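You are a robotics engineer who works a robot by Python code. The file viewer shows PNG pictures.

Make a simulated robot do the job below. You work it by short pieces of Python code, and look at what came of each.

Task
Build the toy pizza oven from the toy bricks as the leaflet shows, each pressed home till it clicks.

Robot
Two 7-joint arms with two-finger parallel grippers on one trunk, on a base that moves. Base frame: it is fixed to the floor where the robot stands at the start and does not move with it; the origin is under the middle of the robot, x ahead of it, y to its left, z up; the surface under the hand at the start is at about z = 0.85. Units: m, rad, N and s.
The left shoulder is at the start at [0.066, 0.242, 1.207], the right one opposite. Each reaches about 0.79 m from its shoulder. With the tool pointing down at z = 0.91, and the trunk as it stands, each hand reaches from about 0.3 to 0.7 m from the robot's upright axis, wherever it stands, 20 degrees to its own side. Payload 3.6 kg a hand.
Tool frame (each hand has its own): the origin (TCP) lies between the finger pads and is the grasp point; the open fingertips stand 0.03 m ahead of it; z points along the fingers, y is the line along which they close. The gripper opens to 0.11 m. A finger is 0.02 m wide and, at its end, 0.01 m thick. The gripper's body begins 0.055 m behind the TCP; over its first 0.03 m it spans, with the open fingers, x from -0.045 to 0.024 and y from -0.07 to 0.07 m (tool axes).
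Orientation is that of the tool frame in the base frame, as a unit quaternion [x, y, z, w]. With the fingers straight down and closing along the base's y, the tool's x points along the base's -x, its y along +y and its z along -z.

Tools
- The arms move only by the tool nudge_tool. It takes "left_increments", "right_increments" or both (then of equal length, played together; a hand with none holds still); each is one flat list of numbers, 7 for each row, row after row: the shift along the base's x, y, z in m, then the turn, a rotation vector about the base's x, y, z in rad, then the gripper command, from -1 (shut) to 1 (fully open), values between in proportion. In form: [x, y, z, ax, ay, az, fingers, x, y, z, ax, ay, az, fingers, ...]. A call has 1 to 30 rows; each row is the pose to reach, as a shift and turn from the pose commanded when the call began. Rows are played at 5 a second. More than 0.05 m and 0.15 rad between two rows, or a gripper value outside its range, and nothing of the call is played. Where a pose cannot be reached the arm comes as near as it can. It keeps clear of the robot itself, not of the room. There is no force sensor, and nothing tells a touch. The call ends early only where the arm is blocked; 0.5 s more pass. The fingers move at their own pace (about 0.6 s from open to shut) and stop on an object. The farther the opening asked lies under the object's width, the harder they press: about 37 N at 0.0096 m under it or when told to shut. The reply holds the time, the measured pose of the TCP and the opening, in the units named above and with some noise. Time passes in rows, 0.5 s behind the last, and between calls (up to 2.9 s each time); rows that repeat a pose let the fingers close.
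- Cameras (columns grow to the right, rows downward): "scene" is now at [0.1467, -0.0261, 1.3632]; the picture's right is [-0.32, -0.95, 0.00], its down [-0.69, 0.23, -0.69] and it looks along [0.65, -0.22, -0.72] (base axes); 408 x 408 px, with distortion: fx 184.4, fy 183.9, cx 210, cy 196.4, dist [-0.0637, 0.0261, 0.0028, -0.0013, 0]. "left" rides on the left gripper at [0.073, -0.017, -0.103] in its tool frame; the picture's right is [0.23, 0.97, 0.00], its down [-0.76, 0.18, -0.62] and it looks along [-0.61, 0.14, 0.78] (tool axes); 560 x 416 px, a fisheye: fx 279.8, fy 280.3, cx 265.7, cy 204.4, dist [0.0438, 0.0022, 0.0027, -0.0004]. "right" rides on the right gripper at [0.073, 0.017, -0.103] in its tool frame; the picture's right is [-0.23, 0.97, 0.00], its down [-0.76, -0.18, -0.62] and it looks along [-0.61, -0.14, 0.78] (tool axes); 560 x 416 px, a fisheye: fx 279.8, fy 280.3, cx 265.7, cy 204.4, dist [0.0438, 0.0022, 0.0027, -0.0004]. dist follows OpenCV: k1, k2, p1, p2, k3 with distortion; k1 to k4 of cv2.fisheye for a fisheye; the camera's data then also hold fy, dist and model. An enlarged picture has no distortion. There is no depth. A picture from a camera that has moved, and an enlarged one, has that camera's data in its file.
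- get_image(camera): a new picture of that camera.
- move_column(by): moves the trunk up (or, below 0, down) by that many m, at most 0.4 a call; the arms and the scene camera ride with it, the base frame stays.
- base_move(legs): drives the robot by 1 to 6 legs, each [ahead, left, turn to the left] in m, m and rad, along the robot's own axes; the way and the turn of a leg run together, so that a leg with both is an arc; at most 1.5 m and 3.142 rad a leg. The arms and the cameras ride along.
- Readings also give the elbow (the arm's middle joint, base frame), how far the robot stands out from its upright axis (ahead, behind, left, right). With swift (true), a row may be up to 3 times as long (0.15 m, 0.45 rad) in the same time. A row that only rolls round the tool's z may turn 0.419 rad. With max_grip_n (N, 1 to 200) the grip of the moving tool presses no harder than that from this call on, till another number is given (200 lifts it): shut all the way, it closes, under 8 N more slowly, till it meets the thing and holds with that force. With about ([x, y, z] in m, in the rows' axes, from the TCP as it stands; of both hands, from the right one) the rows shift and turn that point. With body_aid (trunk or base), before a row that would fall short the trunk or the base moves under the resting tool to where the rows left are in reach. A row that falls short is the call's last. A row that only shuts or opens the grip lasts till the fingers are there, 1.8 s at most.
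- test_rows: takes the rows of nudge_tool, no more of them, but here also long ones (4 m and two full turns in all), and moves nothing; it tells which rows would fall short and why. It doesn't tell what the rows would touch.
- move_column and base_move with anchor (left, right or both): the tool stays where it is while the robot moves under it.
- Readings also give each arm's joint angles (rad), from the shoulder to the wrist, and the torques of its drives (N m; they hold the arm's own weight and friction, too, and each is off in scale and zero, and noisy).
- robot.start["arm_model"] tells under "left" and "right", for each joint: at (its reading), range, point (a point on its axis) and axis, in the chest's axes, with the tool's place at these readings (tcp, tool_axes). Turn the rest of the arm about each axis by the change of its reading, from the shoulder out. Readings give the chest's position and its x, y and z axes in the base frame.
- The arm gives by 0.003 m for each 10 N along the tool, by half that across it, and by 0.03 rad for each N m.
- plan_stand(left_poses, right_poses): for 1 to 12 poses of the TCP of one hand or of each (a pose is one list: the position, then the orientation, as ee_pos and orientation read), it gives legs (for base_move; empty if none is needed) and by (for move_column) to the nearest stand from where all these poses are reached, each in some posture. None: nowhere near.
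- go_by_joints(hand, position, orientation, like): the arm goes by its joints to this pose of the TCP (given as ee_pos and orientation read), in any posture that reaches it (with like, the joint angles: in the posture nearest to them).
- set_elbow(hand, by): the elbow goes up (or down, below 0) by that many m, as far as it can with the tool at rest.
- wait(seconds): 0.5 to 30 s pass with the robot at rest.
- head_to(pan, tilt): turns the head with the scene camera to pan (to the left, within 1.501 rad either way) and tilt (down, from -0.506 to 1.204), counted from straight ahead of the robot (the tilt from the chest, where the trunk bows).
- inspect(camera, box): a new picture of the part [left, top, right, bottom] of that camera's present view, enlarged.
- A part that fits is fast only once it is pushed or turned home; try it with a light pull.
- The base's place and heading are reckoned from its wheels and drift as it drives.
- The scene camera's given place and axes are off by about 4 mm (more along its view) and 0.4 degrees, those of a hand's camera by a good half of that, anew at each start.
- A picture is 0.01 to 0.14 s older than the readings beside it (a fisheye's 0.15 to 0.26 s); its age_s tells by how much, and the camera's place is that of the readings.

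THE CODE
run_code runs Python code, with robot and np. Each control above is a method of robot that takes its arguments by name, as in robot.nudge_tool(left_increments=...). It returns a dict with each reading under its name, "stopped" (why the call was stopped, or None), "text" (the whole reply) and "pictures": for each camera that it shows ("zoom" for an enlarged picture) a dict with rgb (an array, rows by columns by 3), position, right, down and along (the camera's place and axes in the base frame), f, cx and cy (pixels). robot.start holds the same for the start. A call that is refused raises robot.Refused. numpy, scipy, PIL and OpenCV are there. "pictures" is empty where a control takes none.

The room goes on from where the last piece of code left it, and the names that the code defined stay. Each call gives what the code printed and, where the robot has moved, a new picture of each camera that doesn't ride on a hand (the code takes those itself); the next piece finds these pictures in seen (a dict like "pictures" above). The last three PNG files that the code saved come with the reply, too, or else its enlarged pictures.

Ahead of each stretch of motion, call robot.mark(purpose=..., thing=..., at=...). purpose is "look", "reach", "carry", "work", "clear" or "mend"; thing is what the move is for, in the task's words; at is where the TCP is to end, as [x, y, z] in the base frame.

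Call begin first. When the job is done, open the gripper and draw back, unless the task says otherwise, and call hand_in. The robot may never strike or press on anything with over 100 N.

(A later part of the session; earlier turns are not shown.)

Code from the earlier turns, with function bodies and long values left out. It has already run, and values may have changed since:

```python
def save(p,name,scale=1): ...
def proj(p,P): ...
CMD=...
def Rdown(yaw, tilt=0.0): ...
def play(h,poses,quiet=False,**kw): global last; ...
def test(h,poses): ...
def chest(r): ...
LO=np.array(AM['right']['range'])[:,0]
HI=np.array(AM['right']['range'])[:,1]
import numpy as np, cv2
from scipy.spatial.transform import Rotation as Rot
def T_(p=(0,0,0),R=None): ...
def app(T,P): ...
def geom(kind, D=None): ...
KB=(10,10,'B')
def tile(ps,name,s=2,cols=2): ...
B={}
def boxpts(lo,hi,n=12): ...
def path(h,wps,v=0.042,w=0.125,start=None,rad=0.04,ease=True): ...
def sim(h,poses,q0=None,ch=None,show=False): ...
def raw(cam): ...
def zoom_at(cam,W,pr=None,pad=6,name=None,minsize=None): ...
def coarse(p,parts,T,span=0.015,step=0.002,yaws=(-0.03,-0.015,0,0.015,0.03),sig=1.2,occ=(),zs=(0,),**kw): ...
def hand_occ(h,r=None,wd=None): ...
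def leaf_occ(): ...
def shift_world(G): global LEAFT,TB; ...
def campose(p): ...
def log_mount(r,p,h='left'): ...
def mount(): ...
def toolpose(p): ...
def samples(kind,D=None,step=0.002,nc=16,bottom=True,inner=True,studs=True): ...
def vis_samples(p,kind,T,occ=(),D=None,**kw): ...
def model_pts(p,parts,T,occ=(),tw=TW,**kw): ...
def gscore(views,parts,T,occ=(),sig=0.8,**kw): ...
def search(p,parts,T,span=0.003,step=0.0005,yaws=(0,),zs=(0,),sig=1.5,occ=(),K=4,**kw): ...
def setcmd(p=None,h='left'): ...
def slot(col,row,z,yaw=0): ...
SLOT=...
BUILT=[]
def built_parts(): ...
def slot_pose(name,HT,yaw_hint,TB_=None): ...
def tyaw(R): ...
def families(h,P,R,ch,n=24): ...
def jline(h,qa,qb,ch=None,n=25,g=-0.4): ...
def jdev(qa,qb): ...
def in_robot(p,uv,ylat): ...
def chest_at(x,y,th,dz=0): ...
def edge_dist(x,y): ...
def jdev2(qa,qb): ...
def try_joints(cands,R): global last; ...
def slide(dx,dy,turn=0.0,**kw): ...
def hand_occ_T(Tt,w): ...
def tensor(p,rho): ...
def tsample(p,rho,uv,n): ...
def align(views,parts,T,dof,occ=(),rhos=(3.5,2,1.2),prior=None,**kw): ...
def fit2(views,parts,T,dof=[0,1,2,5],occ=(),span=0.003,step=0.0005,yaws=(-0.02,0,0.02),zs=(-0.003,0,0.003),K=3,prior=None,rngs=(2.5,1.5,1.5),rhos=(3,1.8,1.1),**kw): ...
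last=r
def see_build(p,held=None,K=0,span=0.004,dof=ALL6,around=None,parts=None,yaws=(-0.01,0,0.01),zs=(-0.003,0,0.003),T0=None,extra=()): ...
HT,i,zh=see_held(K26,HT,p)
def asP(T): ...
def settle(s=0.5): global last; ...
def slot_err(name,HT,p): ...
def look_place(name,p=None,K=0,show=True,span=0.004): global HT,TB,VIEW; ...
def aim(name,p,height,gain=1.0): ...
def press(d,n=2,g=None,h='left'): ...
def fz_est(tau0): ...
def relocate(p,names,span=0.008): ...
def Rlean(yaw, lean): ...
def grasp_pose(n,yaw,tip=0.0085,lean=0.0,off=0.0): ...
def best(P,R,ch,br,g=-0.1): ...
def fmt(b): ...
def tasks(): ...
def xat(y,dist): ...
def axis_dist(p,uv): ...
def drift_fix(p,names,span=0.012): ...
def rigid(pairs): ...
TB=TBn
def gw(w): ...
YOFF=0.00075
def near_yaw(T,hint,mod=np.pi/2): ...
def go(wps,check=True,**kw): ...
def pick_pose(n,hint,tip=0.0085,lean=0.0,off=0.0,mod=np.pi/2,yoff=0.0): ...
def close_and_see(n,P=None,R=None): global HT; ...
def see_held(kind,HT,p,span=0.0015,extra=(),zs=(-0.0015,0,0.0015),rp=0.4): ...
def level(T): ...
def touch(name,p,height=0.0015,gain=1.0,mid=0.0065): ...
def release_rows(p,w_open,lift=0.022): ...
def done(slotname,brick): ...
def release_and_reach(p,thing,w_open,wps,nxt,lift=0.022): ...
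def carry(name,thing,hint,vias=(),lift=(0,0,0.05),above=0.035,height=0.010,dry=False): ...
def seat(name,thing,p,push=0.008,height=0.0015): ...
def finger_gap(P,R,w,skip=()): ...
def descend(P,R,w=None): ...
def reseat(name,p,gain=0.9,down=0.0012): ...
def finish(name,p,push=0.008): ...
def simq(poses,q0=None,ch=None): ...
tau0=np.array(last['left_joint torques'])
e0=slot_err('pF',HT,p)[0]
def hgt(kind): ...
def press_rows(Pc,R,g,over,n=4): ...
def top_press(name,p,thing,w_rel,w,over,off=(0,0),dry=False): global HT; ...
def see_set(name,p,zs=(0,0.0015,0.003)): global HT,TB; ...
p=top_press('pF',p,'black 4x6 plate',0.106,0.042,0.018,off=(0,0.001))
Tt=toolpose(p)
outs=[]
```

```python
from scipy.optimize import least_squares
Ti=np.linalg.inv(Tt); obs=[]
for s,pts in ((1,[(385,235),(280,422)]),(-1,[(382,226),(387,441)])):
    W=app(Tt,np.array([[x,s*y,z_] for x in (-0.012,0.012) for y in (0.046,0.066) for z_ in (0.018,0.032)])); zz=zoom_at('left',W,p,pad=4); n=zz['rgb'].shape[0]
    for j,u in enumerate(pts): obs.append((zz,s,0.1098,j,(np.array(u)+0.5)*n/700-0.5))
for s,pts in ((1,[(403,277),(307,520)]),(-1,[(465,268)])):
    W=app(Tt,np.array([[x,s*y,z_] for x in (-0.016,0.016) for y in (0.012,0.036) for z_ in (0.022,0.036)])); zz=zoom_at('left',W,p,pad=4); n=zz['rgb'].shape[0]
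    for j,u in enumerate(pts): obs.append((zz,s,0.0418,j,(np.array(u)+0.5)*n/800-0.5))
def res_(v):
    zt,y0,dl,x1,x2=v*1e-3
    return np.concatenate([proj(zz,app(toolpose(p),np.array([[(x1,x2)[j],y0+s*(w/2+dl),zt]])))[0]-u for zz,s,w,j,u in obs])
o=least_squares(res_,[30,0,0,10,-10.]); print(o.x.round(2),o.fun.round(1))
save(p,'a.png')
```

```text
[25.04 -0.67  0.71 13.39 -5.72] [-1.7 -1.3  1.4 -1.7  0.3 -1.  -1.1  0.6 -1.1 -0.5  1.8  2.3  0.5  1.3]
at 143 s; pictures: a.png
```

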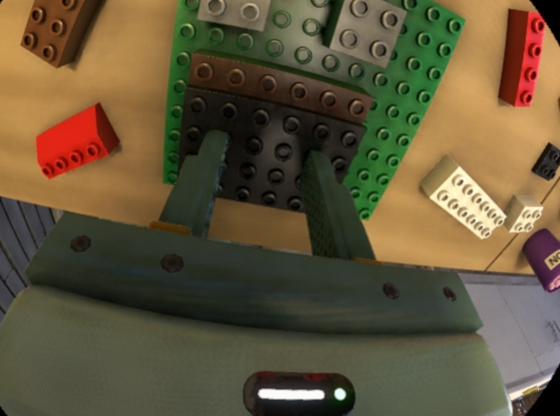

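```python
TIPZ=0.027; XOFF=0.003
def grasp_pose(n,yaw,tip=0.0085,lean=0.0,off=0.0):
    k,T=B[n]; R=Rlean(yaw,lean); M=R.as_matrix(); hx=Rdown(yaw).as_matrix()[:,0]
    return T[:3,3]+[0,0,tip]+off*hx-TIPZ*M[:,2]-XOFF*M[:,0],R
def finger_gap(P,R,w,skip=()):
    Tt=T_(P,R); F=app(Tt,np.vstack([boxpts([-0.01+XOFF,s*w/2-YOFF,0.0],[0.01+XOFF,s*(w/2+0.011)-YOFF,TIPZ],7) for s in (1,-1)])); out=[]
    for n,(k,T) in list(B.items())+[('base',(KB,TB))]+[(n,(SLOT[n][0],TB@SLOT[n][1])) for n in BUILT]:
        if n in skip: continue
        q=app(np.linalg.inv(T),F); h=geom(k)[2][0,2]+0.004
        d=np.linalg.norm(np.maximum(np.c_[np.abs(q[:,0])-k[0]*0.008,np.abs(q[:,1])-k[1]*0.008,q[:,2]-h],0),axis=1).min(); out.append((round(float(d)*1000,1),n))
    return sorted(out)[:3]
def top_press(name,p,thing,w_rel,w,over,off=(0,0),dry=False):
    """let go of the part that sits in the mouths, put the fingertips on its studs and press"""
    global HT
    kind=SLOT[name][0]; c=CMD['left']; Tt=toolpose(p); Th=Tt@HT; bias=c['p']-Tt[:3,3]; bias[2]=0
    Pc=Th[:3,3]+TB[:3,:3]@np.r_[off,0]+[0,0,hgt(kind)+0.004+TIPZ]+YOFF*Tt[:3,1]-XOFF*Tt[:3,0]+0.5*bias; R=c['R']
    P=c['p'].copy(); P[2]=Tt[2,3]+0.0003; up=np.r_[P[:2],Pc[2]+0.005]; g0,g1=gw(w_rel),gw(w)
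    ps=[(P,R,-1),(P,R,g0),(P,R,g0),((P+up)/2,R,g0),(up,R,g0),(Pc+[0,0,0.005],R,g0),(Pc+[0,0,0.005],R,g1),(Pc+[0,0,0.004],R,g1),(Pc+[0,0,0.003],R,g1)]+press_rows(Pc,R,g1,over)
    sim('left',ps); t=test('left',ps)
    if 'every row' not in t or dry: print('NOT PLAYED',t,Pc); return None
    robot.mark(purpose='work',thing=thing,at=list(map(float,Pc-[0,0,0.003]))); play('left',ps)
    p=settle(); return see_set(name,p)
done('pF','blkR')
o=relocate(p,['brown24','slopeL','white26','white22']); tile(o,'a.png',500)
c=CMD['left']; st=dict(p=np.r_[c['p'][:2],toolpose(p)[2,3]+0.008],R=c['R'],g=c['g'])
for yw in (1.787,4.93):
    P,R=pick_pose('blkL',yw,tip=0.0012); print(P,tyaw(R),finger_gap(P,R,0.11,['blkL']))
    for via in ([0.50,-0.10,0.935],[0.56,-0.10,0.935]):
        Rm=Rot.from_rotvec((R*st['R'].inv()).as_rotvec()*0.35)*st['R']
        ps=path('left',[(st['p']+[0,0,0.012],None,None,0.01),(via,Rm,0.3,0.06),(P+[0,0,0.05],R,1.0,0.01),(P,None,None)],start=st)
        print(yw,via,len(ps),simq(ps),test('left',ps))
```

```text
brown24 [0.5405 -0.0508 0.8525] yaw -0.6461 tilt [0.0000 0.0000] moved mm [3.  6.  0.5] 0.88 39.8
slopeL [0.4511 -0.0315 0.8515] yaw 1.8760 tilt [0.0000 0.0000] moved mm [ 1.9  7.1 -0.5] 0.53 35.6
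white26 [0.4124 -0.3387 0.8529] yaw -2.0599 tilt [-0.0000 -0.0000] moved mm [ 4.3  5.  -0.1] 0.69 51.0
white22 [0.4003 -0.4232 0.8522] yaw -1.5480 tilt [0.0000 0.0000] moved mm [2.7 3.4 0.2] 0.7 40.7
[0.5483 0.0833 0.8802] 1.7872026534907866 [(60.9, 'slopeL'), (82.0, 'brown24'), (163.5, 'base')]
1.787 [0.5, -0.1, 0.935] 12 ((0.042, 'hand', array([0.548, 0.083, 0.88 ])), 0.0, 0.0, array([ 0.35,  0.89, -2.54,  1.99, -0.07, -1.4 , -0.14]), array([ 0.714, -0.113,  1.204])) every row is in reach
1.787 [0.56, -0.1, 0.935] 12 ((0.042, 'hand', array([0.548, 0.083, 0.88 ])), 0.05, 0.0, array([ 0.32,  0.92, -2.49,  1.99, -0.09, -1.37, -0.19]), array([ 0.72 , -0.105,  1.208])) every row is in reach
[0.5511 0.0777 0.8802] -1.3543900000990066 [(60.9, 'slopeL'), (82.0, 'brown24'), (163.5, 'base')]
4.93 [0.5, -0.1, 0.935] 18 ((0.039, 'hand', array([0.551, 0.078, 0.88 ])), 0.16, 0.0, array([-0.11,  1.1 , -1.89,  2.  , -0.18, -1.18,  2.57]), array([ 0.75 , -0.037,  1.247])) every row is in reach
4.93 [0.56, -0.1, 0.935] 18 ((0.039, 'hand', array([0.551, 0.078, 0.88 ])), 0.19, 0.0, array([-0.08,  1.1 , -1.93,  2.  , -0.18, -1.18,  2.59]), array([ 0.749, -0.04 ,  1.245])) every row is in reach
at 143 s; pictures: scene, a.png
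```

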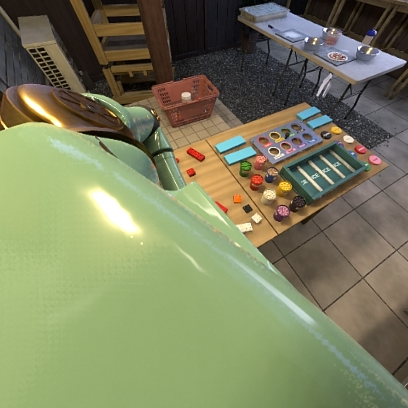

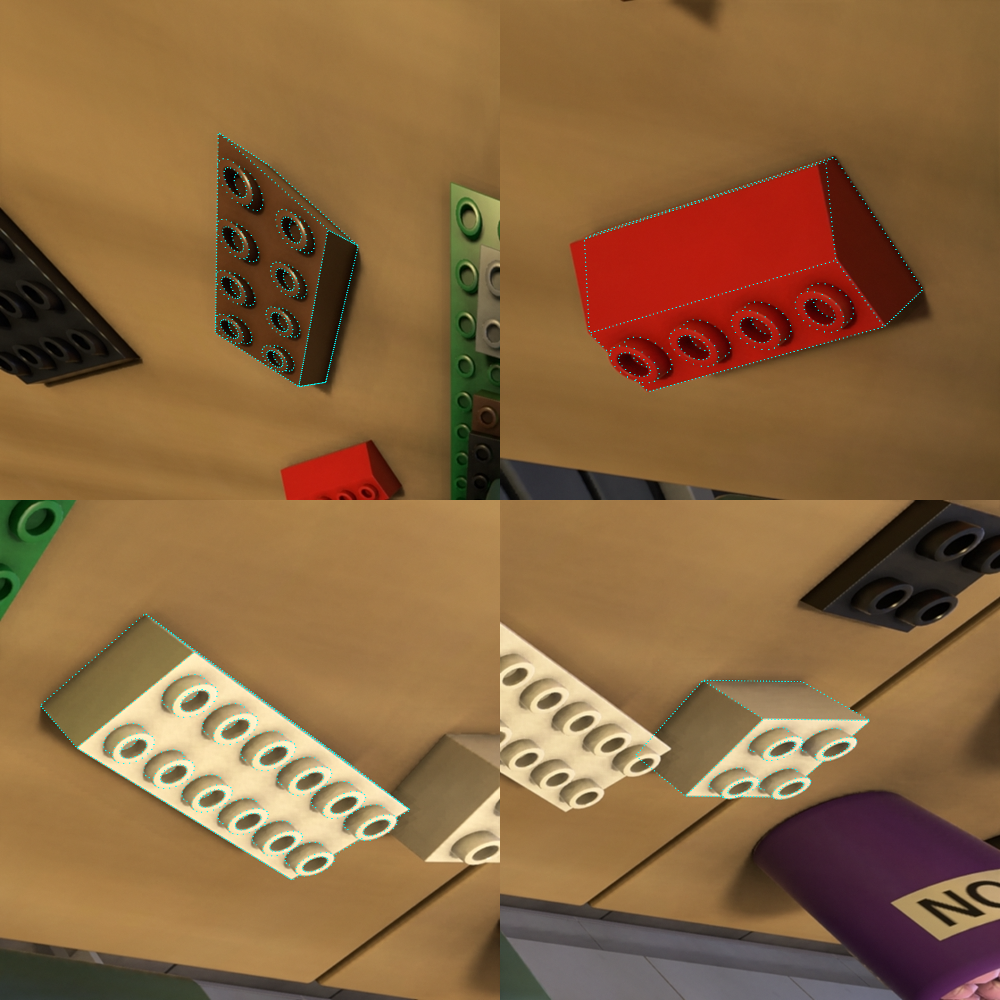

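```python
def lift_and_reach(p,thing,wps,nxt,lift=0.012):
    c=CMD['left']; P=c['p'].copy(); P[2]=toolpose(p)[2,3]
    rel=[(P,c['R'],c['g']),(P+[0,0,lift],c['R'],c['g'])]; ps=path('left',wps,start=dict(p=rel[-1][0],R=c['R'],g=c['g']))
    sim('left',rel+ps); t=test('left',(rel+ps)[:30])
    if 'every row' not in t: print('NOT PLAYED:',t); return None
    robot.mark(purpose='clear',thing=thing,at=list(map(float,rel[-1][0]))); play('left',rel,quiet=True)
    robot.mark(purpose='reach',thing=nxt,at=list(map(float,ps[-1][0]))); return play('left',ps)
k,T=B['blkL']; B['blkL']=(k,T_((0.003,0.006,0))@T)
P,R=pick_pose('blkL',1.787,tip=0.0012)
Rm=Rot.from_rotvec((R*CMD['left']['R'].inv()).as_rotvec()*0.35)*CMD['left']['R']
r=lift_and_reach(p,'black 4x6 plate (front)',[([0.56,-0.10,0.94],Rm,0.3,0.07),(P+[0,0,0.048],R,1.0)],'black 4x6 plate')
p=settle(); setcmd(p); o=relocate(p,['blkL']); tile([p['rgb'][:, 72:488]]+o,'a.png',700)
print(last['left_joint angles'],last['left_elbow'])
```

```text
13 rows; least clearance (np.float64(0.061), 'hand', array([0.551, 0.089, 0.928])) joint margin 0.04 ik err 0.0001 end q [ 0.32  1.03 -2.52  2.16 -0.12 -1.48 -0.21] elbow [ 0.741 -0.097  1.234]
left t 147.0 pos [0.5517 0.0903 0.9291] err mm [0.3509 1.0489 0.9   ] rot err [-0.0059  0.0022  0.0033] w 0.1077 stopped None
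blkL [0.5497 0.0824 0.8527] yaw 0.2170 tilt [0.0000 0.0000] moved mm [-3.1 -4.1  0.7] 0.85 31.6
[0.038, 1.155, -2.175, 2.162, -0.209, -1.363, -0.412] [0.76, -0.0562, 1.2575]
at 148 s; pictures: scene, a.png
```

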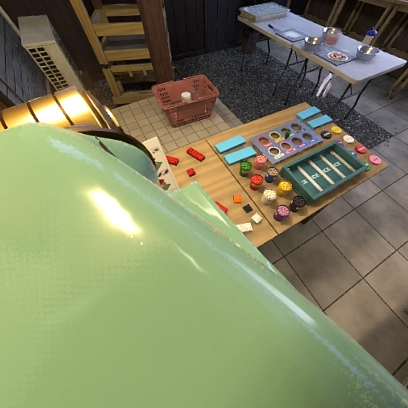

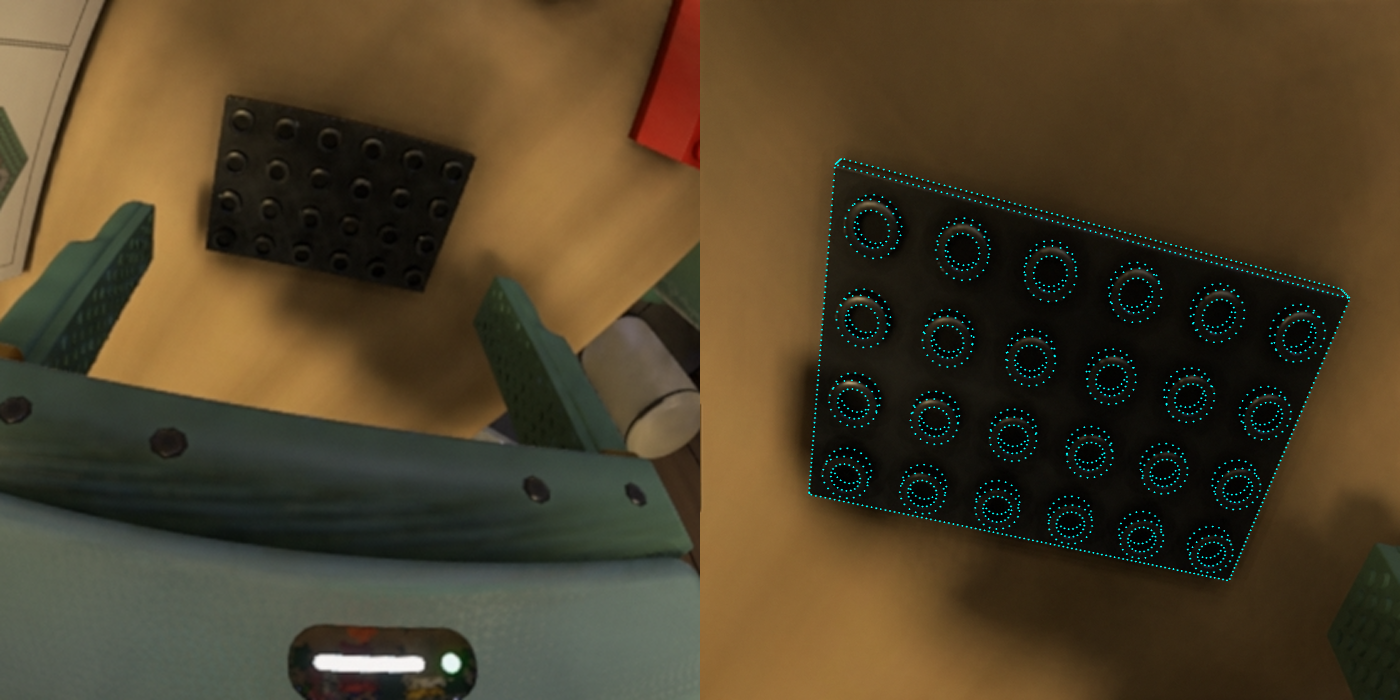

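```python
P,R=pick_pose('blkL',1.787,tip=0.0018); print(P)
robot.mark(purpose='reach',thing='black 4x6 plate',at=list(map(float,P)))
r=descend(P,R)
if r is not None and not r['stopped']:
    p=close_and_see('blkL')
    carry('pB','black 4x6 plate',2.95,vias=[([0.55,-0.05,0.95],)],lift=(0,0,0.055),above=0.025,height=0.016,dry=True)
```

```text
[0.5483 0.0851 0.8815]
4 rows; least clearance (np.float64(0.043), 'hand', array([0.548, 0.085, 0.882])) joint margin 0.39 ik err 0.0000 end q [ 0.07  1.05 -2.15  2.   -0.17 -1.27 -0.41] elbow [ 0.741 -0.061  1.231]
left t 148.8 pos [0.5495 0.0864 0.8805] err mm [ 1.2244  1.2786 -1.0258] rot err [ 0.0069  0.0022 -0.0045] w 0.1077 stopped None
left t 149.5 pos [0.5493 0.086  0.8805] err mm [ 1.0244  0.8786 -1.0258] rot err [ 0.0069  0.0022 -0.0045] w 0.0946 stopped None
held at [ 3.51 -0.77 26.87] {'n': 1222, 'of': 1301, 'inl': 0.76, 'med': 0.36, 'score': 30.7, 'd_mm': 0.05} z axis [-0.0039  0.0032 -1.    ] x axis [-0.0042 -1.     -0.0032]
[0.548 0.085 0.905] [ 0.05  1.11 -2.15  2.09 -0.17 -1.31 -0.43] 0.0 elbow [ 0.75 -0.06  1.25] 0.07 elb
[0.548 0.068 0.937] [ 0.09  1.2  -2.16  2.23 -0.15 -1.35 -0.49] 0.0 elbow [ 0.76 -0.06  1.27] 0.081 elb
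[0.549 0.029 0.942] [ 0.19  1.26 -2.13  2.3  -0.05 -1.3  -0.6 ] 0.0 elbow [ 0.77 -0.07  1.29] 0.085 elb
[ 0.549 -0.01   0.946] [ 0.3   1.3  -2.1   2.35  0.08 -1.25 -0.71] 0.0 elbow [ 0.78 -0.08  1.3 ] 0.089 elb
[ 0.547 -0.047  0.948] [ 0.38  1.32 -2.04  2.38  0.23 -1.23 -0.73] 0.0 elbow [ 0.78 -0.09  1.31] 0.092 elb
[ 0.543 -0.07   0.949] [ 0.42  1.32 -1.99  2.39  0.33 -1.24 -0.67] 0.0 elbow [ 0.78 -0.1   1.31] 0.092 elb
[ 0.539 -0.086  0.949] [ 0.45  1.31 -1.95  2.39  0.41 -1.25 -0.59] 0.0 elbow [ 0.78 -0.1   1.3 ] 0.092 elb
[ 0.535 -0.1    0.948] [ 0.46  1.29 -1.91  2.39  0.48 -1.26 -0.51] 0.0 elbow [ 0.77 -0.11  1.3 ] 0.091 elb
[ 0.531 -0.114  0.948] [ 0.48  1.28 -1.88  2.38  0.54 -1.27 -0.41] 0.0 elbow [ 0.77 -0.11  1.3 ] 0.09 elb
[ 0.527 -0.127  0.948] [ 0.49  1.26 -1.84  2.37  0.6  -1.28 -0.32] 0.0 elbow [ 0.77 -0.12  1.3 ] 0.089 elb
[ 0.523 -0.14   0.947] [ 0.5   1.24 -1.81  2.36  0.65 -1.3  -0.23] 0.0 elbow [ 0.77 -0.12  1.29] 0.089 elb
[ 0.519 -0.153  0.947] [ 0.52  1.23 -1.77  2.35  0.71 -1.31 -0.13] 0.0 elbow [ 0.76 -0.13  1.29] 0.088 elb
[ 0.514 -0.167  0.946] [ 0.53  1.2  -1.74  2.33  0.76 -1.33 -0.04] 0.0 elbow [ 0.76 -0.13  1.28] 0.088 elb
[ 0.51  -0.18   0.937] [ 0.53  1.17 -1.71  2.28  0.79 -1.32  0.05] 0.0 elbow [ 0.76 -0.14  1.28] 0.084 elb
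[ 0.51  -0.18   0.925] [ 0.52  1.15 -1.71  2.24  0.77 -1.29  0.05] 0.0 elbow [ 0.75 -0.14  1.27] 0.08 elb
[ 0.51  -0.18   0.921] [ 0.52  1.14 -1.71  2.22  0.77 -1.28  0.05] 0.0 elbow [ 0.75 -0.14  1.27] 0.079 elb
16 rows; least clearance (np.float64(0.07), 'elb', array([0.548, 0.085, 0.905])) joint margin 0.12 ik err 0.0000 end q [ 0.52  1.14 -1.71  2.22  0.77 -1.28  0.05] elbow [ 0.752 -0.14   1.267]
NOT PLAYED: every row is in reach
at 150 s; pictures: scene, b.png
```

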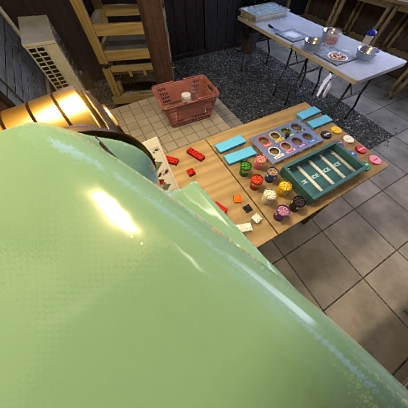

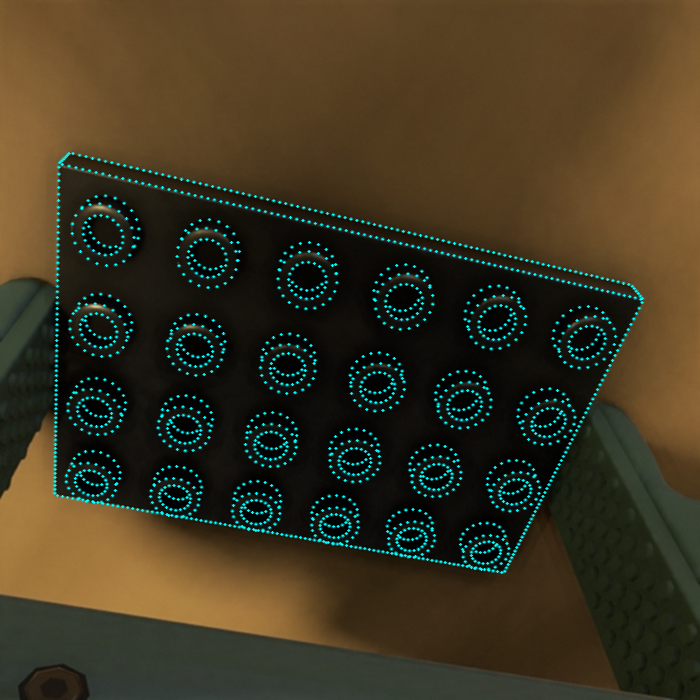

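```python
def carry(name,thing,hint,vias=(),lift=(0,0,0.05),above=0.035,height=0.010,dry=False,off=(0,0)):
    c=CMD['left']; Tg,_=slot_pose(name,HT,hint,level(TB)); Pg,Rg=asP(Tg); Po=Pg+TB[:3,:3]@np.r_[off,0]
    pts=[c['p']+np.array(lift)]+[np.array(v[0]) for v in vias]+[Po+[0,0,height+above]]
    L=np.r_[0,np.cumsum([np.linalg.norm(b-a) for a,b in zip(pts,pts[1:])])]; rv=(Rg*c['R'].inv()).as_rotvec()
    wps=[(pts[0],None,None,0.025)]+[(pts[i+1],v[1] if len(v)>1 and v[1] is not None else Rot.from_rotvec(rv*L[i+1]/L[-1])*c['R'],None,0.05) for i,v in enumerate(vias)]+[(pts[-1],Rg,None,0.025),(Po+[0,0,height],None,None)]
    ps=path('left',wps); ps.insert(len(ps)-1,tuple([(ps[-1][0]*0.75+ps[-2][0]*0.25),ps[-1][1],ps[-1][2]]))
    sim('left',ps,show=dry); t=test('left',ps[:30])
    if 'every row' not in t or dry: print('NOT PLAYED:',t); return None
    robot.mark(purpose='carry',thing=thing,at=list(map(float,Pg)))
    return play('left',ps)
r=carry('pB','black 4x6 plate',2.95,vias=[([0.55,-0.05,0.945],)],lift=(0,0,0.05),above=0.025,height=0.013,off=(0,0.002))
if r is not None and not r['stopped']: p,Tg=look_place('pB',K=2)
```

```text
13 rows; least clearance (np.float64(0.07), 'elb', array([0.548, 0.085, 0.906])) joint margin 0.14 ik err 0.0000 end q [ 0.49  1.14 -1.69  2.21  0.77 -1.27  0.03] elbow [ 0.752 -0.137  1.266]
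left t 152.7 pos [ 0.5125 -0.1788  0.9164] err mm [ 0.2155  1.795  -1.6392] rot err [ 0.0033  0.0055 -0.0056] w 0.0946 stopped None
held [ 3.5207 -0.7144 26.8599] 0.77 27.9 | build [0.4774 -0.1904 0.8535] yaw -1.7595 tilt [0.0066 0.0009] 0.81 32.7
ERR mm [-1.49  2.41 10.34] mrad [-4.8 -0.7 -7.6] tool [ 0.5111 -0.1799  0.9164] cmd [ 0.5123 -0.1806  0.918 ]
at 153 s; pictures: scene, a.png
```

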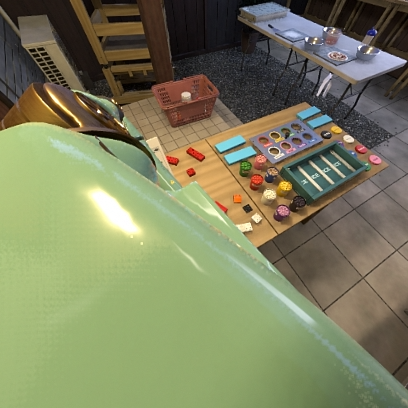

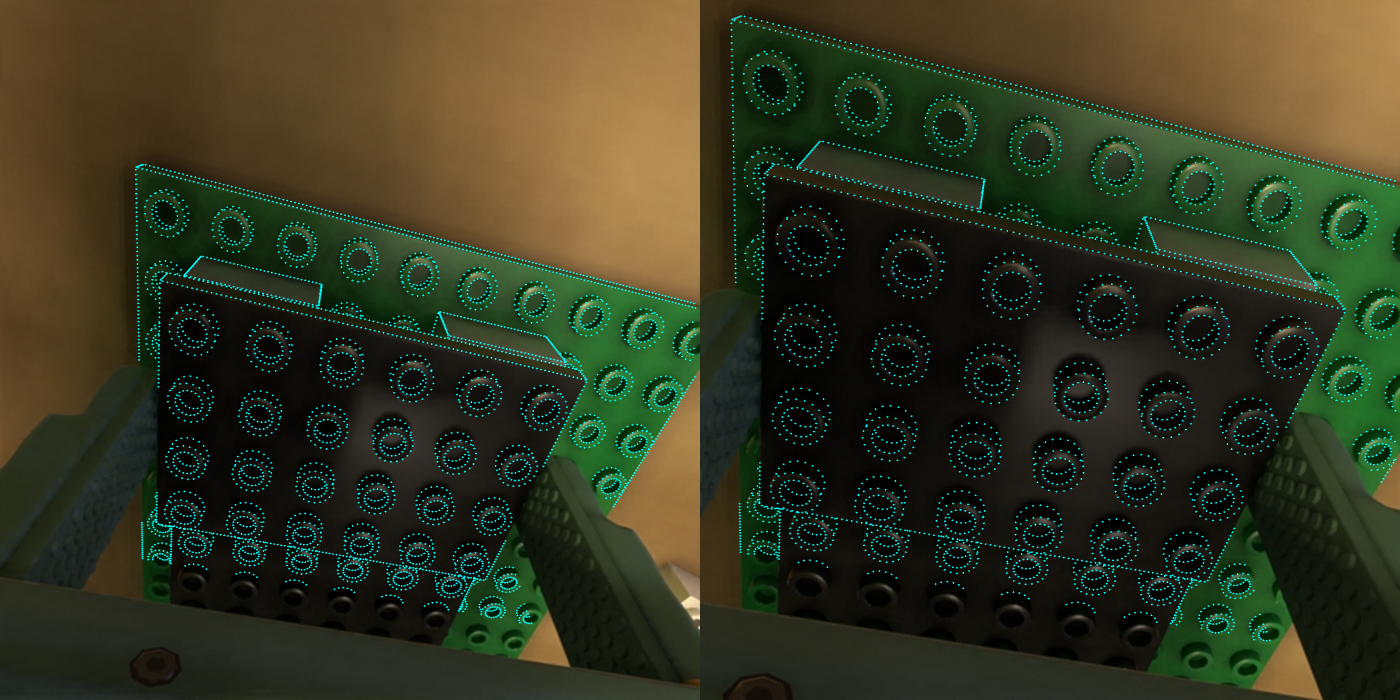

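```python
def touch_by(name,p,away,height=0.0015,mid=0.0053,gain=1.0):
    """come down beside a neighbour, then close up to it and set down"""
    Pm,R=aim(name,p,mid,gain); P,_=aim(name,p,height,gain); g=CMD['left']['g']; c=CMD['left']['p']; a=TB[:3,:3]@np.r_[away,0]
    n=max(1,int(np.ceil((c[2]-Pm[2])/0.008)))
    rows=[(np.r_[(Pm+a)[:2],c[2]+(Pm[2]-c[2])*(k+1)/(n+1)],R,g) for k in range(n)]
    return play('left',rows+[(Pm+a,R,g),(Pm+a*0.3,R,g),(Pm,R,g),((Pm+P)/2,R,g),(P,R,g)])
robot.mark(purpose='work',thing='black 4x6 plate',at=list(map(float,Tg[:3,3])))
tau0=np.array(last['left_joint torques'])
touch_by('pB',p,(0,0.0012)); p,Tg=look_place('pB'); print(fz_est(tau0))
```

```text
left t 154.9 pos [ 0.5106 -0.1808  0.9092] err mm [1.0996 0.7622 0.0168] rot err [ 0.0015  0.0106 -0.0051] w 0.0946 stopped None
held [ 3.5146 -0.7262 26.8542] 0.78 27.8 | build [0.4780 -0.1919 0.8518] yaw -1.7591 tilt [0.0054 0.0011] 0.77 31.9
ERR mm [ 0.   -0.19  3.37] mrad [-5.  -1.6 -0.4] tool [ 0.5089 -0.1823  0.9076] cmd [ 0.5095 -0.1816  0.9092]
2.8
at 155 s; pictures: scene, a.png
```

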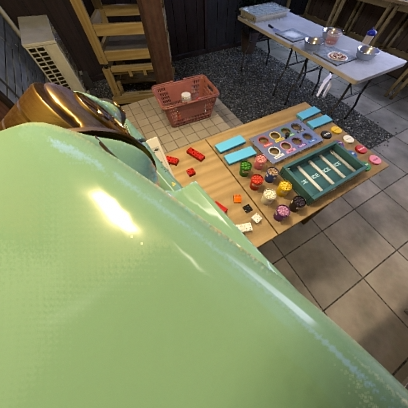

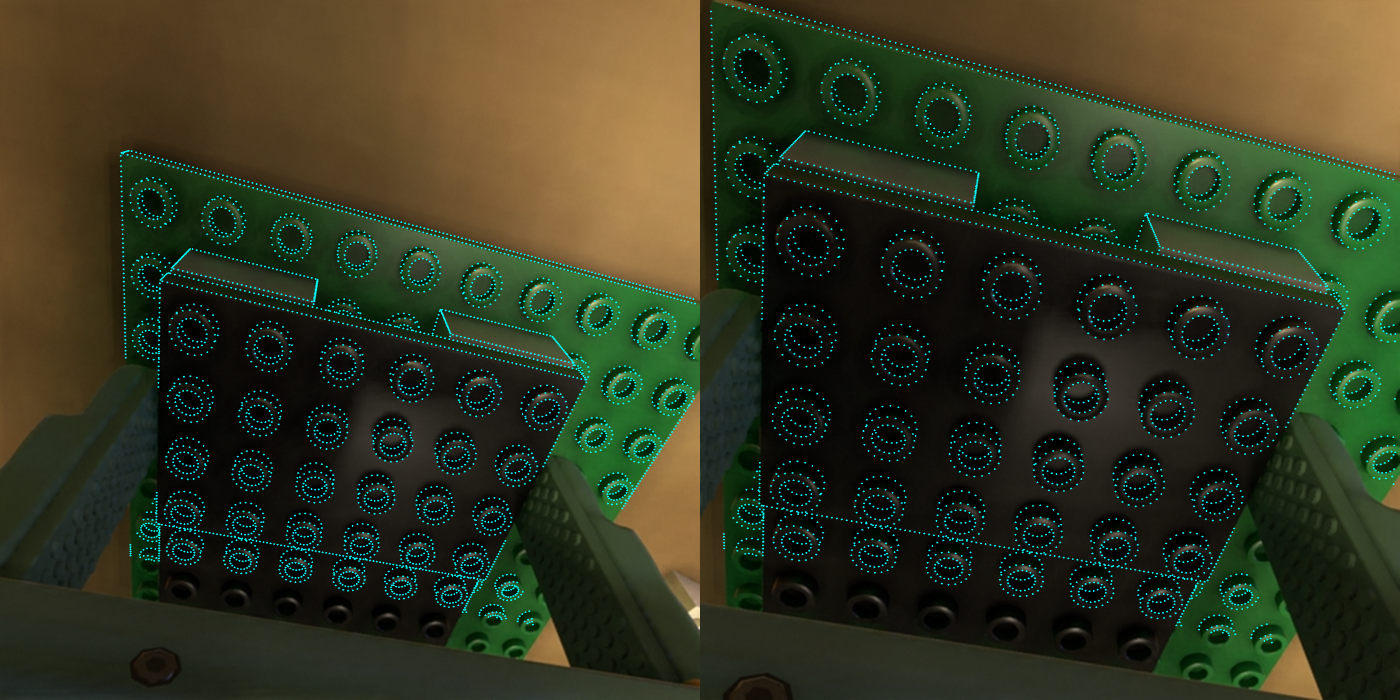

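```python
p=top_press('pB',p,'black 4x6 plate',0.106,0.042,0.0165,off=(0,-0.001)); print('F',fz_est(tau0))
```

```text
14 rows; least clearance (np.float64(0.073), 'elb', array([ 0.509, -0.182,  0.902])) joint margin 0.28 ik err 0.0001 end q [ 0.47  1.09 -1.69  2.15  0.75 -1.26  0.04] elbow [ 0.745 -0.14   1.254]
left t 159.2 pos [ 0.5088 -0.1807  0.9162] err mm [ 0.2843  1.1865 14.5242] rot err [ 0.0028  0.0025 -0.0051] w 0.0423 stopped None
held [ 4.0075 -1.1941 37.3941] 0.71 27.2 | build [0.4790 -0.1910 0.8516] yaw -1.7608 tilt [0.0032 -0.0064] 0.81 36.1
ERR mm [ 0.06 -0.11 -0.1 ] mrad [-10.   -3.   -0.5] tool [ 0.509  -0.1819  0.9147] cmd [ 0.5085 -0.1819  0.9017]
F 40.7
at 160 s; pictures: scene, a.png
```

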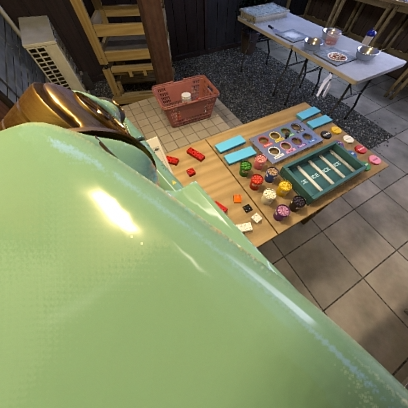

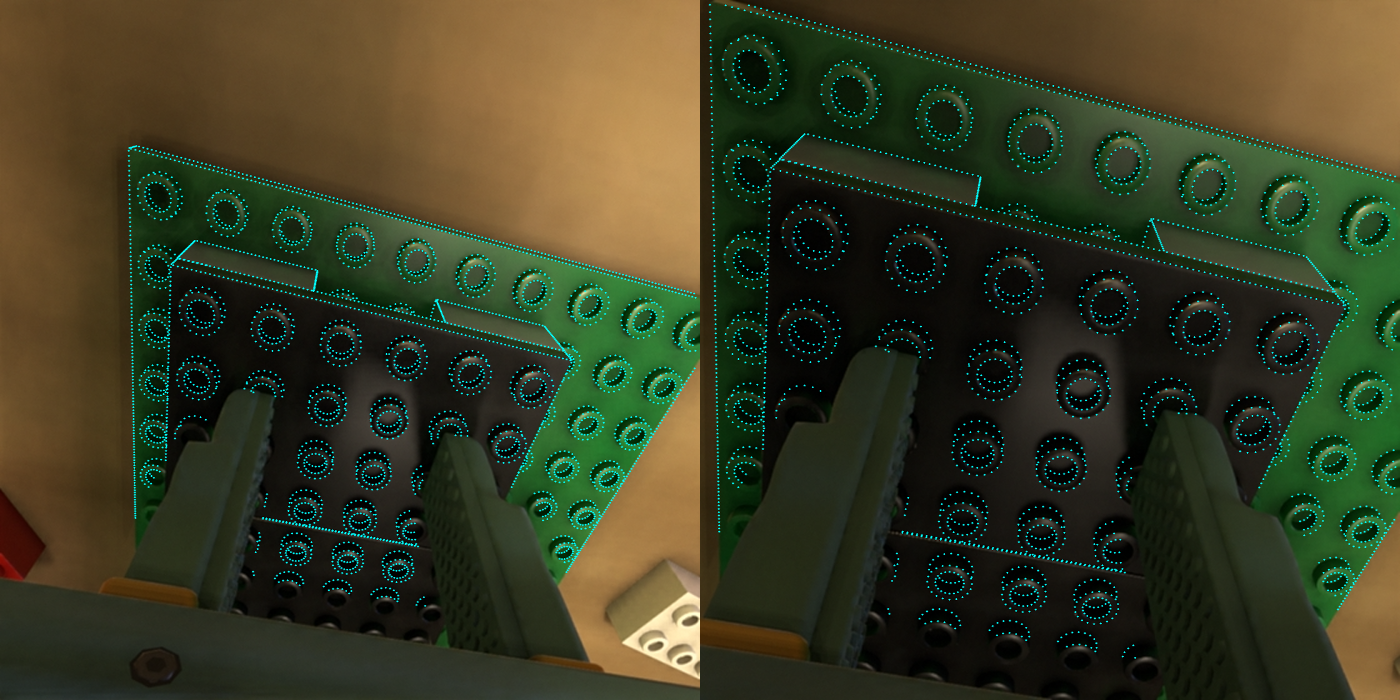

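```python
done('pB','blkL')
for n in ('yellow','redA','redB','g5'):
    k,T=B[n]; B[n]=(k,T_((0.003,0.003,0))@T)
ch=chest(last); print(ch[0])
for n,yws in (('yellow',(1.18,2.75,4.32)),('g5',(1.33,2.9,4.47)),('redA',(1.65,3.22,4.8)),('redB',(1.62,3.2,4.77))):
  for yw in yws:
    for ln in (-0.15,0,0.15):
        P,R=pick_pose(n,yw,tip=0.003,lean=ln)
        b=best(P,R,ch,-1,gw(0.05))
        print(n,yw,ln,P.round(3),None if b is None else (round(float(b[0]),2),b[1].round(2),(round(float(b[2][0]),3),b[2][1]),round(float(b[3]),2)))
```

```text
[ 0.2392 -0.0381  1.4075]
yellow 1.18 -0.15 [ 0.894 -0.093  0.881] (0.49, array([-0.9 ,  1.03,  0.15,  1.09,  2.08, -0.75,  1.96]), (0.02, 'hand'), 0.25)
yellow 1.18 0 [ 0.893 -0.097  0.882] (0.49, array([-0.27,  1.43, -1.12,  1.17,  2.7 , -0.36,  1.74]), (0.019, 'hand'), 0.16)
yellow 1.18 0.15 [ 0.891 -0.101  0.882] (0.38, array([ 0.88,  1.39, -2.43,  1.21,  2.58, -0.3 ,  2.03]), (0.015, 'hand'), 0.14)
yellow 2.75 -0.15 [ 0.886 -0.098  0.881] None
yellow 2.75 0 [ 0.889 -0.099  0.882] (0.69, array([-0.54,  1.41, -0.77,  1.19,  2.47, -0.38, -2.79]), (0.028, 'hand'), 0.21)
yellow 2.75 0.15 [ 0.893 -0.101  0.882] (0.89, array([-0.52,  1.31, -0.61,  0.99,  2.49, -0.77, -2.75]), (0.036, 'hand'), 0.25)
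yellow 4.32 -0.15 [ 0.89  -0.107  0.881] (0.21, array([ 0.9 ,  1.38, -2.44,  1.2 ,  2.56, -0.31, -1.09]), (0.008, 'hand'), 0.12)
yellow 4.32 0 [ 0.892 -0.103  0.882] (0.36, array([-0.07,  1.44, -1.35,  1.17,  2.76, -0.35, -1.43]), (0.014, 'hand'), 0.1)
yellow 4.32 0.15 [ 0.893 -0.099  0.882] (0.5, array([-0.9 ,  1.04,  0.14,  1.1 ,  2.08, -0.74, -1.16]), (0.02, 'hand'), 0.25)
g5 1.33 -0.15 [ 0.939 -0.027  0.881] (0.9, array([-0.83,  1.07, -0.1 ,  0.76,  2.64, -0.79,  1.61]), (0.038, 'fore'), 0.23)
g5 1.33 0 [ 0.938 -0.03   0.882] (1.0, array([-0.8 ,  1.2 , -0.33,  0.88,  2.56, -0.65,  1.81]), (0.049, 'fore'), 0.31)
g5 1.33 0.15 [ 0.937 -0.034  0.882] (1.0, array([-0.42,  1.34, -0.97,  0.93,  2.61, -0.55,  1.97]), (0.053, 'hand'), 0.25)
g5 2.9 -0.15 [ 0.931 -0.033  0.881] None
g5 2.9 0 [ 0.935 -0.034  0.882] (1.0, array([-0.86,  1.12, -0.09,  0.9 ,  2.28, -0.72, -2.75]), (0.042, 'fore'), 0.26)
g5 2.9 0.15 [ 0.939 -0.035  0.882] (0.87, array([-0.56,  1.03, -0.05,  0.58,  2.25, -1.15, -2.77]), (0.035, 'fore'), 0.23)
g5 4.47 -0.15 [ 0.937 -0.041  0.881] (1.0, array([-0.43,  1.34, -0.92,  0.93,  2.55, -0.57, -1.12]), (0.05, 'hand'), 0.31)
g5 4.47 0 [ 0.938 -0.037  0.882] (1.0, array([-0.78,  1.22, -0.37,  0.88,  2.57, -0.64, -1.32]), (0.05, 'fore'), 0.29)
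g5 4.47 0.15 [ 0.939 -0.033  0.882] (0.91, array([-0.83,  1.05, -0.03,  0.78,  2.53, -0.8 , -1.47]), (0.036, 'fore'), 0.32)
redA 1.65 -0.15 [0.919 0.051 0.881] (0.52, array([ 0.09,  1.2 , -2.43,  0.86, -1.4 , -1.  ,  0.96]), (0.021, 'hand'), 0.14)
redA 1.65 0 [0.92  0.047 0.882] (0.65, array([ 0.16,  1.28, -2.31,  0.92, -1.82, -0.74,  1.05]), (0.026, 'hand'), 0.26)
redA 1.65 0.15 [0.92  0.043 0.882] None
redA 3.22 -0.15 [0.914 0.043 0.881] (0.49, array([-0.34,  1.39, -1.51,  1.14, -1.82, -0.35,  2.15]), (0.02, 'fore'), 0.81)
redA 3.22 0 [0.918 0.043 0.882] (0.42, array([-1.05,  1.13, -0.21,  0.95,  2.72, -0.55, -2.84]), (0.032, 'fore'), 0.1)
redA 3.22 0.15 [0.922 0.043 0.882] (0.79, array([-0.83,  1.01, -0.1 ,  0.64,  2.6 , -1.  , -2.74]), (0.031, 'fore'), 0.26)
redA 4.8 -0.15 [0.922 0.037 0.881] (0.79, array([-0.88,  1.23, -0.48,  0.93,  2.59, -0.58, -1.  ]), (0.032, 'hand'), 0.27)
redA 4.8 0 [0.922 0.041 0.882] (0.52, array([-1.02,  1.13, -0.23,  0.92,  2.73, -0.57, -1.26]), (0.031, 'hand'), 0.13)
redA 4.8 0.15 [0.921 0.045 0.882] None
redB 1.62 -0.15 [0.967 0.159 0.881] None
redB 1.62 0 [0.967 0.155 0.882] None
redB 1.62 0.15 [0.967 0.151 0.882] None
redB 3.2 -0.15 [0.961 0.151 0.881] (0.03, array([-0.59,  0.93, -1.28,  0.2 , -2.32, -0.87,  2.86]), (0.001, 'fore'), 0.14)
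redB 3.2 0 [0.965 0.152 0.882] None
redB 3.2 0.15 [0.969 0.152 0.882] None
redB 4.77 -0.15 [0.969 0.146 0.881] None
redB 4.77 0 [0.969 0.15  0.882] None
redB 4.77 0.15 [0.969 0.154 0.882] None
at 160 s; pictures: none, as the robot has not moved
```

```python
c=CMD['left']; st=dict(p=np.r_[c['p'][:2],toolpose(p)[2,3]+0.012],R=c['R'],g=c['g'])
for ln in (0.1,0.15,0.22):
  for zv in (0.96,0.99,1.02):
    P,R=pick_pose('yellow',2.75,tip=0.003,lean=ln)
    wps=[([0.55,-0.33,0.96],None,gw(0.05),0.06),([0.76,-0.385,zv],Rdown(3.03,ln),None,0.06),([0.91,-0.30,zv],Rdown(2.95,ln),None,0.06),([0.905,-0.15,0.5*zv+0.47],R,None,0.04),(P+[0,0,0.045],R,None,0.01),(P,None,None)]
    ps=path('left',wps,start=st); print(ln,zv,len(ps),simq(ps))
P,R=pick_pose('yellow',2.75,tip=0.003,lean=0.15); zv=0.99; ln=0.15
wps=[([0.55,-0.33,0.96],None,gw(0.05),0.06),([0.76,-0.385,zv],Rdown(3.03,ln),None,0.06),([0.91,-0.30,zv],Rdown(2.95,ln),None,0.06),([0.905,-0.15,0.5*zv+0.47],R,None,0.04),(P+[0,0,0.045],R,None,0.01),(P,None,None)]
ps=path('left',wps,start=st); sim('left',ps,show=True); print(test('left',ps)); print(LO,HI)
```

```text
0.1 0.96 20 ((0.035, 'hand', array([ 0.785, -0.368,  0.96 ])), 0.0, 0.0009, array([ 0.01,  1.41, -1.41,  1.06,  2.86, -0.55, -3.  ]), array([ 0.784, -0.071,  1.329]))
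0.1 0.99 20 ((0.029, 'hand', array([ 0.788, -0.367,  0.99 ])), 0.0, 0.0009, array([ 0.01,  1.41, -1.41,  1.06,  2.86, -0.55, -3.  ]), array([ 0.784, -0.071,  1.329]))
0.1 1.02 20 ((0.023, 'hand', array([ 0.829, -0.346,  1.02 ])), 0.0, 0.0009, array([ 0.01,  1.41, -1.41,  1.06,  2.86, -0.55, -3.  ]), array([ 0.784, -0.071,  1.329]))
0.15 0.96 20 ((0.036, 'hand', array([ 0.893, -0.101,  0.882])), 0.0, 0.0001, array([-0.06,  1.38, -1.3 ,  0.99,  2.85, -0.67, -2.96]), array([ 0.782, -0.068,  1.321]))
0.15 0.99 20 ((0.03, 'hand', array([ 0.788, -0.367,  0.99 ])), 0.0, 0.0001, array([-0.05,  1.38, -1.31,  0.99,  2.85, -0.67, -2.97]), array([ 0.782, -0.069,  1.321]))
0.15 1.02 20 ((0.027, 'hand', array([ 0.791, -0.365,  1.019])), 0.0, 0.0001, array([-0.06,  1.38, -1.29,  0.99,  2.85, -0.67, -2.96]), array([ 0.782, -0.068,  1.321]))
0.22 0.96 20 ((0.036, 'hand', array([ 0.895, -0.102,  0.882])), 0.0, 0.0001, array([-0.07,  1.33, -1.22,  0.87,  2.85, -0.85, -2.91]), array([ 0.777, -0.068,  1.306]))
0.22 0.99 20 ((0.032, 'hand', array([ 0.787, -0.367,  0.99 ])), 0.0, 0.0001, array([-0.11,  1.33, -1.16,  0.87,  2.81, -0.86, -2.9 ]), array([ 0.777, -0.065,  1.306]))
0.22 1.02 20 ((0.027, 'hand', array([ 0.791, -0.366,  1.019])), 0.0, 0.0001, array([-0.18,  1.32, -1.06,  0.87,  2.76, -0.87, -2.87]), array([ 0.777, -0.061,  1.304]))
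[ 0.515 -0.205  0.932] [ 0.55  1.15 -1.65  2.21  0.88 -1.3  -0.02] 0.0 elbow [ 0.75 -0.14  1.27] 0.083 elb
[ 0.526 -0.244  0.941] [ 0.64  1.16 -1.62  2.16  1.01 -1.28 -0.13] 0.0 elbow [ 0.75 -0.15  1.28] 0.086 elb
[ 0.537 -0.282  0.949] [ 0.72  1.16 -1.58  2.09  1.15 -1.28 -0.24] 0.0 elbow [ 0.75 -0.16  1.29] 0.082 hand
[ 0.557 -0.316  0.958] [ 0.78  1.17 -1.56  2.01  1.27 -1.25 -0.39] 0.0 elbow [ 0.76 -0.17  1.3 ] 0.079 hand
[ 0.59  -0.339  0.965] [ 0.82  1.22 -1.53  1.92  1.38 -1.2  -0.56] 0.0 elbow [ 0.76 -0.16  1.31] 0.074 hand
[ 0.629 -0.351  0.971] [ 0.83  1.28 -1.51  1.83  1.5  -1.13 -0.76] 0.0001 elbow [ 0.77 -0.15  1.33] 0.058 hand
[ 0.668 -0.361  0.977] [ 0.84  1.32 -1.49  1.72  1.65 -1.1  -0.96] 0.0001 elbow [ 0.77 -0.15  1.34] 0.041 hand
[ 0.707 -0.371  0.982] [ 0.85  1.33 -1.47  1.59  1.8  -1.1  -1.16] 0.0001 elbow [ 0.78 -0.14  1.34] 0.043 hand
[ 0.748 -0.375  0.987] [ 0.85  1.34 -1.45  1.44  1.94 -1.12 -1.35] 0.0 elbow [ 0.78 -0.14  1.34] 0.042 hand
[ 0.788 -0.367  0.99 ] [ 0.83  1.36 -1.44  1.32  2.06 -1.14 -1.52] 0.0 elbow [ 0.78 -0.14  1.35] 0.03 hand
[ 0.824 -0.349  0.99 ] [ 0.8   1.38 -1.43  1.22  2.15 -1.15 -1.69] 0.0 elbow [ 0.78 -0.13  1.35] 0.033 hand
[ 0.86  -0.328  0.99 ] [ 0.76  1.4  -1.42  1.11  2.25 -1.16 -1.86] 0.0001 elbow [ 0.78 -0.13  1.35] 0.061 hand
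[ 0.891 -0.302  0.988] [ 0.7   1.41 -1.43  1.02  2.35 -1.16 -2.03] 0.0001 elbow [ 0.78 -0.12  1.35] 0.087 hand
[ 0.906 -0.264  0.984] [ 0.62  1.46 -1.45  1.02  2.43 -1.1  -2.2 ] 0.0 elbow [ 0.79 -0.11  1.36] 0.095 hand
[ 0.907 -0.224  0.977] [ 0.53  1.53 -1.49  1.1   2.5  -0.98 -2.35] 0.0 elbow [ 0.79 -0.09  1.37] 0.085 hand
[ 0.906 -0.184  0.971] [ 0.45  1.58 -1.54  1.17  2.58 -0.86 -2.53] 0.0001 elbow [ 0.79 -0.08  1.38] 0.079 hand
[ 0.903 -0.145  0.958] [ 0.38  1.6  -1.62  1.21  2.69 -0.75 -2.73] 0.0001 elbow [ 0.79 -0.07  1.39] 0.076 hand
[ 0.896 -0.112  0.935] [ 0.33  1.56 -1.7   1.2   2.85 -0.65 -2.92] 0.0 elbow [ 0.79 -0.07  1.38] 0.059 hand
[ 0.893 -0.101  0.899] [-0.06  1.44 -1.31  1.07  2.86 -0.65 -2.97] 0.0001 elbow [ 0.79 -0.07  1.34] 0.042 hand
[ 0.893 -0.101  0.882] [-0.05  1.38 -1.31  0.99  2.85 -0.67 -2.97] 0.0 elbow [ 0.78 -0.07  1.32] 0.036 hand
20 rows; least clearance (np.float64(0.03), 'hand', array([ 0.788, -0.367,  0.99 ])) joint margin 0.00 ik err 0.0001 end q [-0.05  1.38 -1.31  0.99  2.85 -0.67 -2.97] elbow [ 0.782 -0.069  1.321]
every row is in reach
[-1.1519 -0.4014 -2.5656  0.0349 -2.8623 -2.8623 -3.002 ] [2.9671 2.5656 2.5656 2.5133 2.8623 2.8623 3.002 ]
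at 160 s; pictures: scene
```

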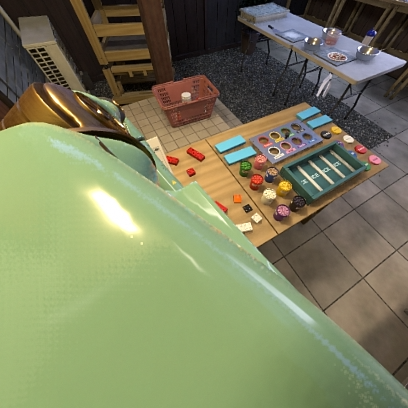

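```python
ln=0.12; zv=0.96
P,R=pick_pose('yellow',2.75,tip=0.003,lean=ln)
wps=[([0.55,-0.33,0.955],None,gw(0.05),0.06),([0.77,-0.392,zv],Rdown(3.03,ln),None,0.06),([0.91,-0.31,zv],Rdown(2.95,ln),None,0.06),([0.905,-0.16,0.95],R,None,0.04),(P+[0.003,-0.005,0.045],R,None)]
print(test('left',path('left',wps+[(P,None,None)],start=st)))
r=lift_and_reach(p,'black 4x6 plate (back)',wps,'yellow 2x2 plate')
p=settle(); setcmd(p); o=relocate(p,['yellow','g5'],span=0.012); tile([p['rgb'][:, 72:488]]+o,'a.png',600)
print(last['left_joint angles'],last['left_elbow'])
```

```text
every row is in reach
21 rows; least clearance (np.float64(0.041), 'hand', array([ 0.667, -0.363,  0.958])) joint margin 0.00 ik err 0.0001 end q [ 0.02  1.55 -1.41  1.21  2.86 -0.58 -2.97] elbow [ 0.792 -0.072  1.374]
left t 165.0 pos [ 0.8977 -0.1061  0.9266] err mm [ 2.4299 -0.3965 -0.565 ] rot err [-0.0008  0.0026 -0.0014] w 0.0494 stopped None
yellow [0.8984 -0.1004 0.8525] yaw -0.3923 tilt [0.0000 0.0000] moved mm [ 6.1 -0.5  0.5] 0.68 42.0
g5 [0.9440 -0.0317 0.8519] yaw -0.2359 tilt [0.0000 0.0000] moved mm [ 6.   1.8 -0.1] 0.77 51.4
[0.099, 1.555, -1.499, 1.206, 2.88, -0.581, -2.983] [0.7937, -0.0738, 1.3718]
at 166 s; pictures: scene, a.png
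```

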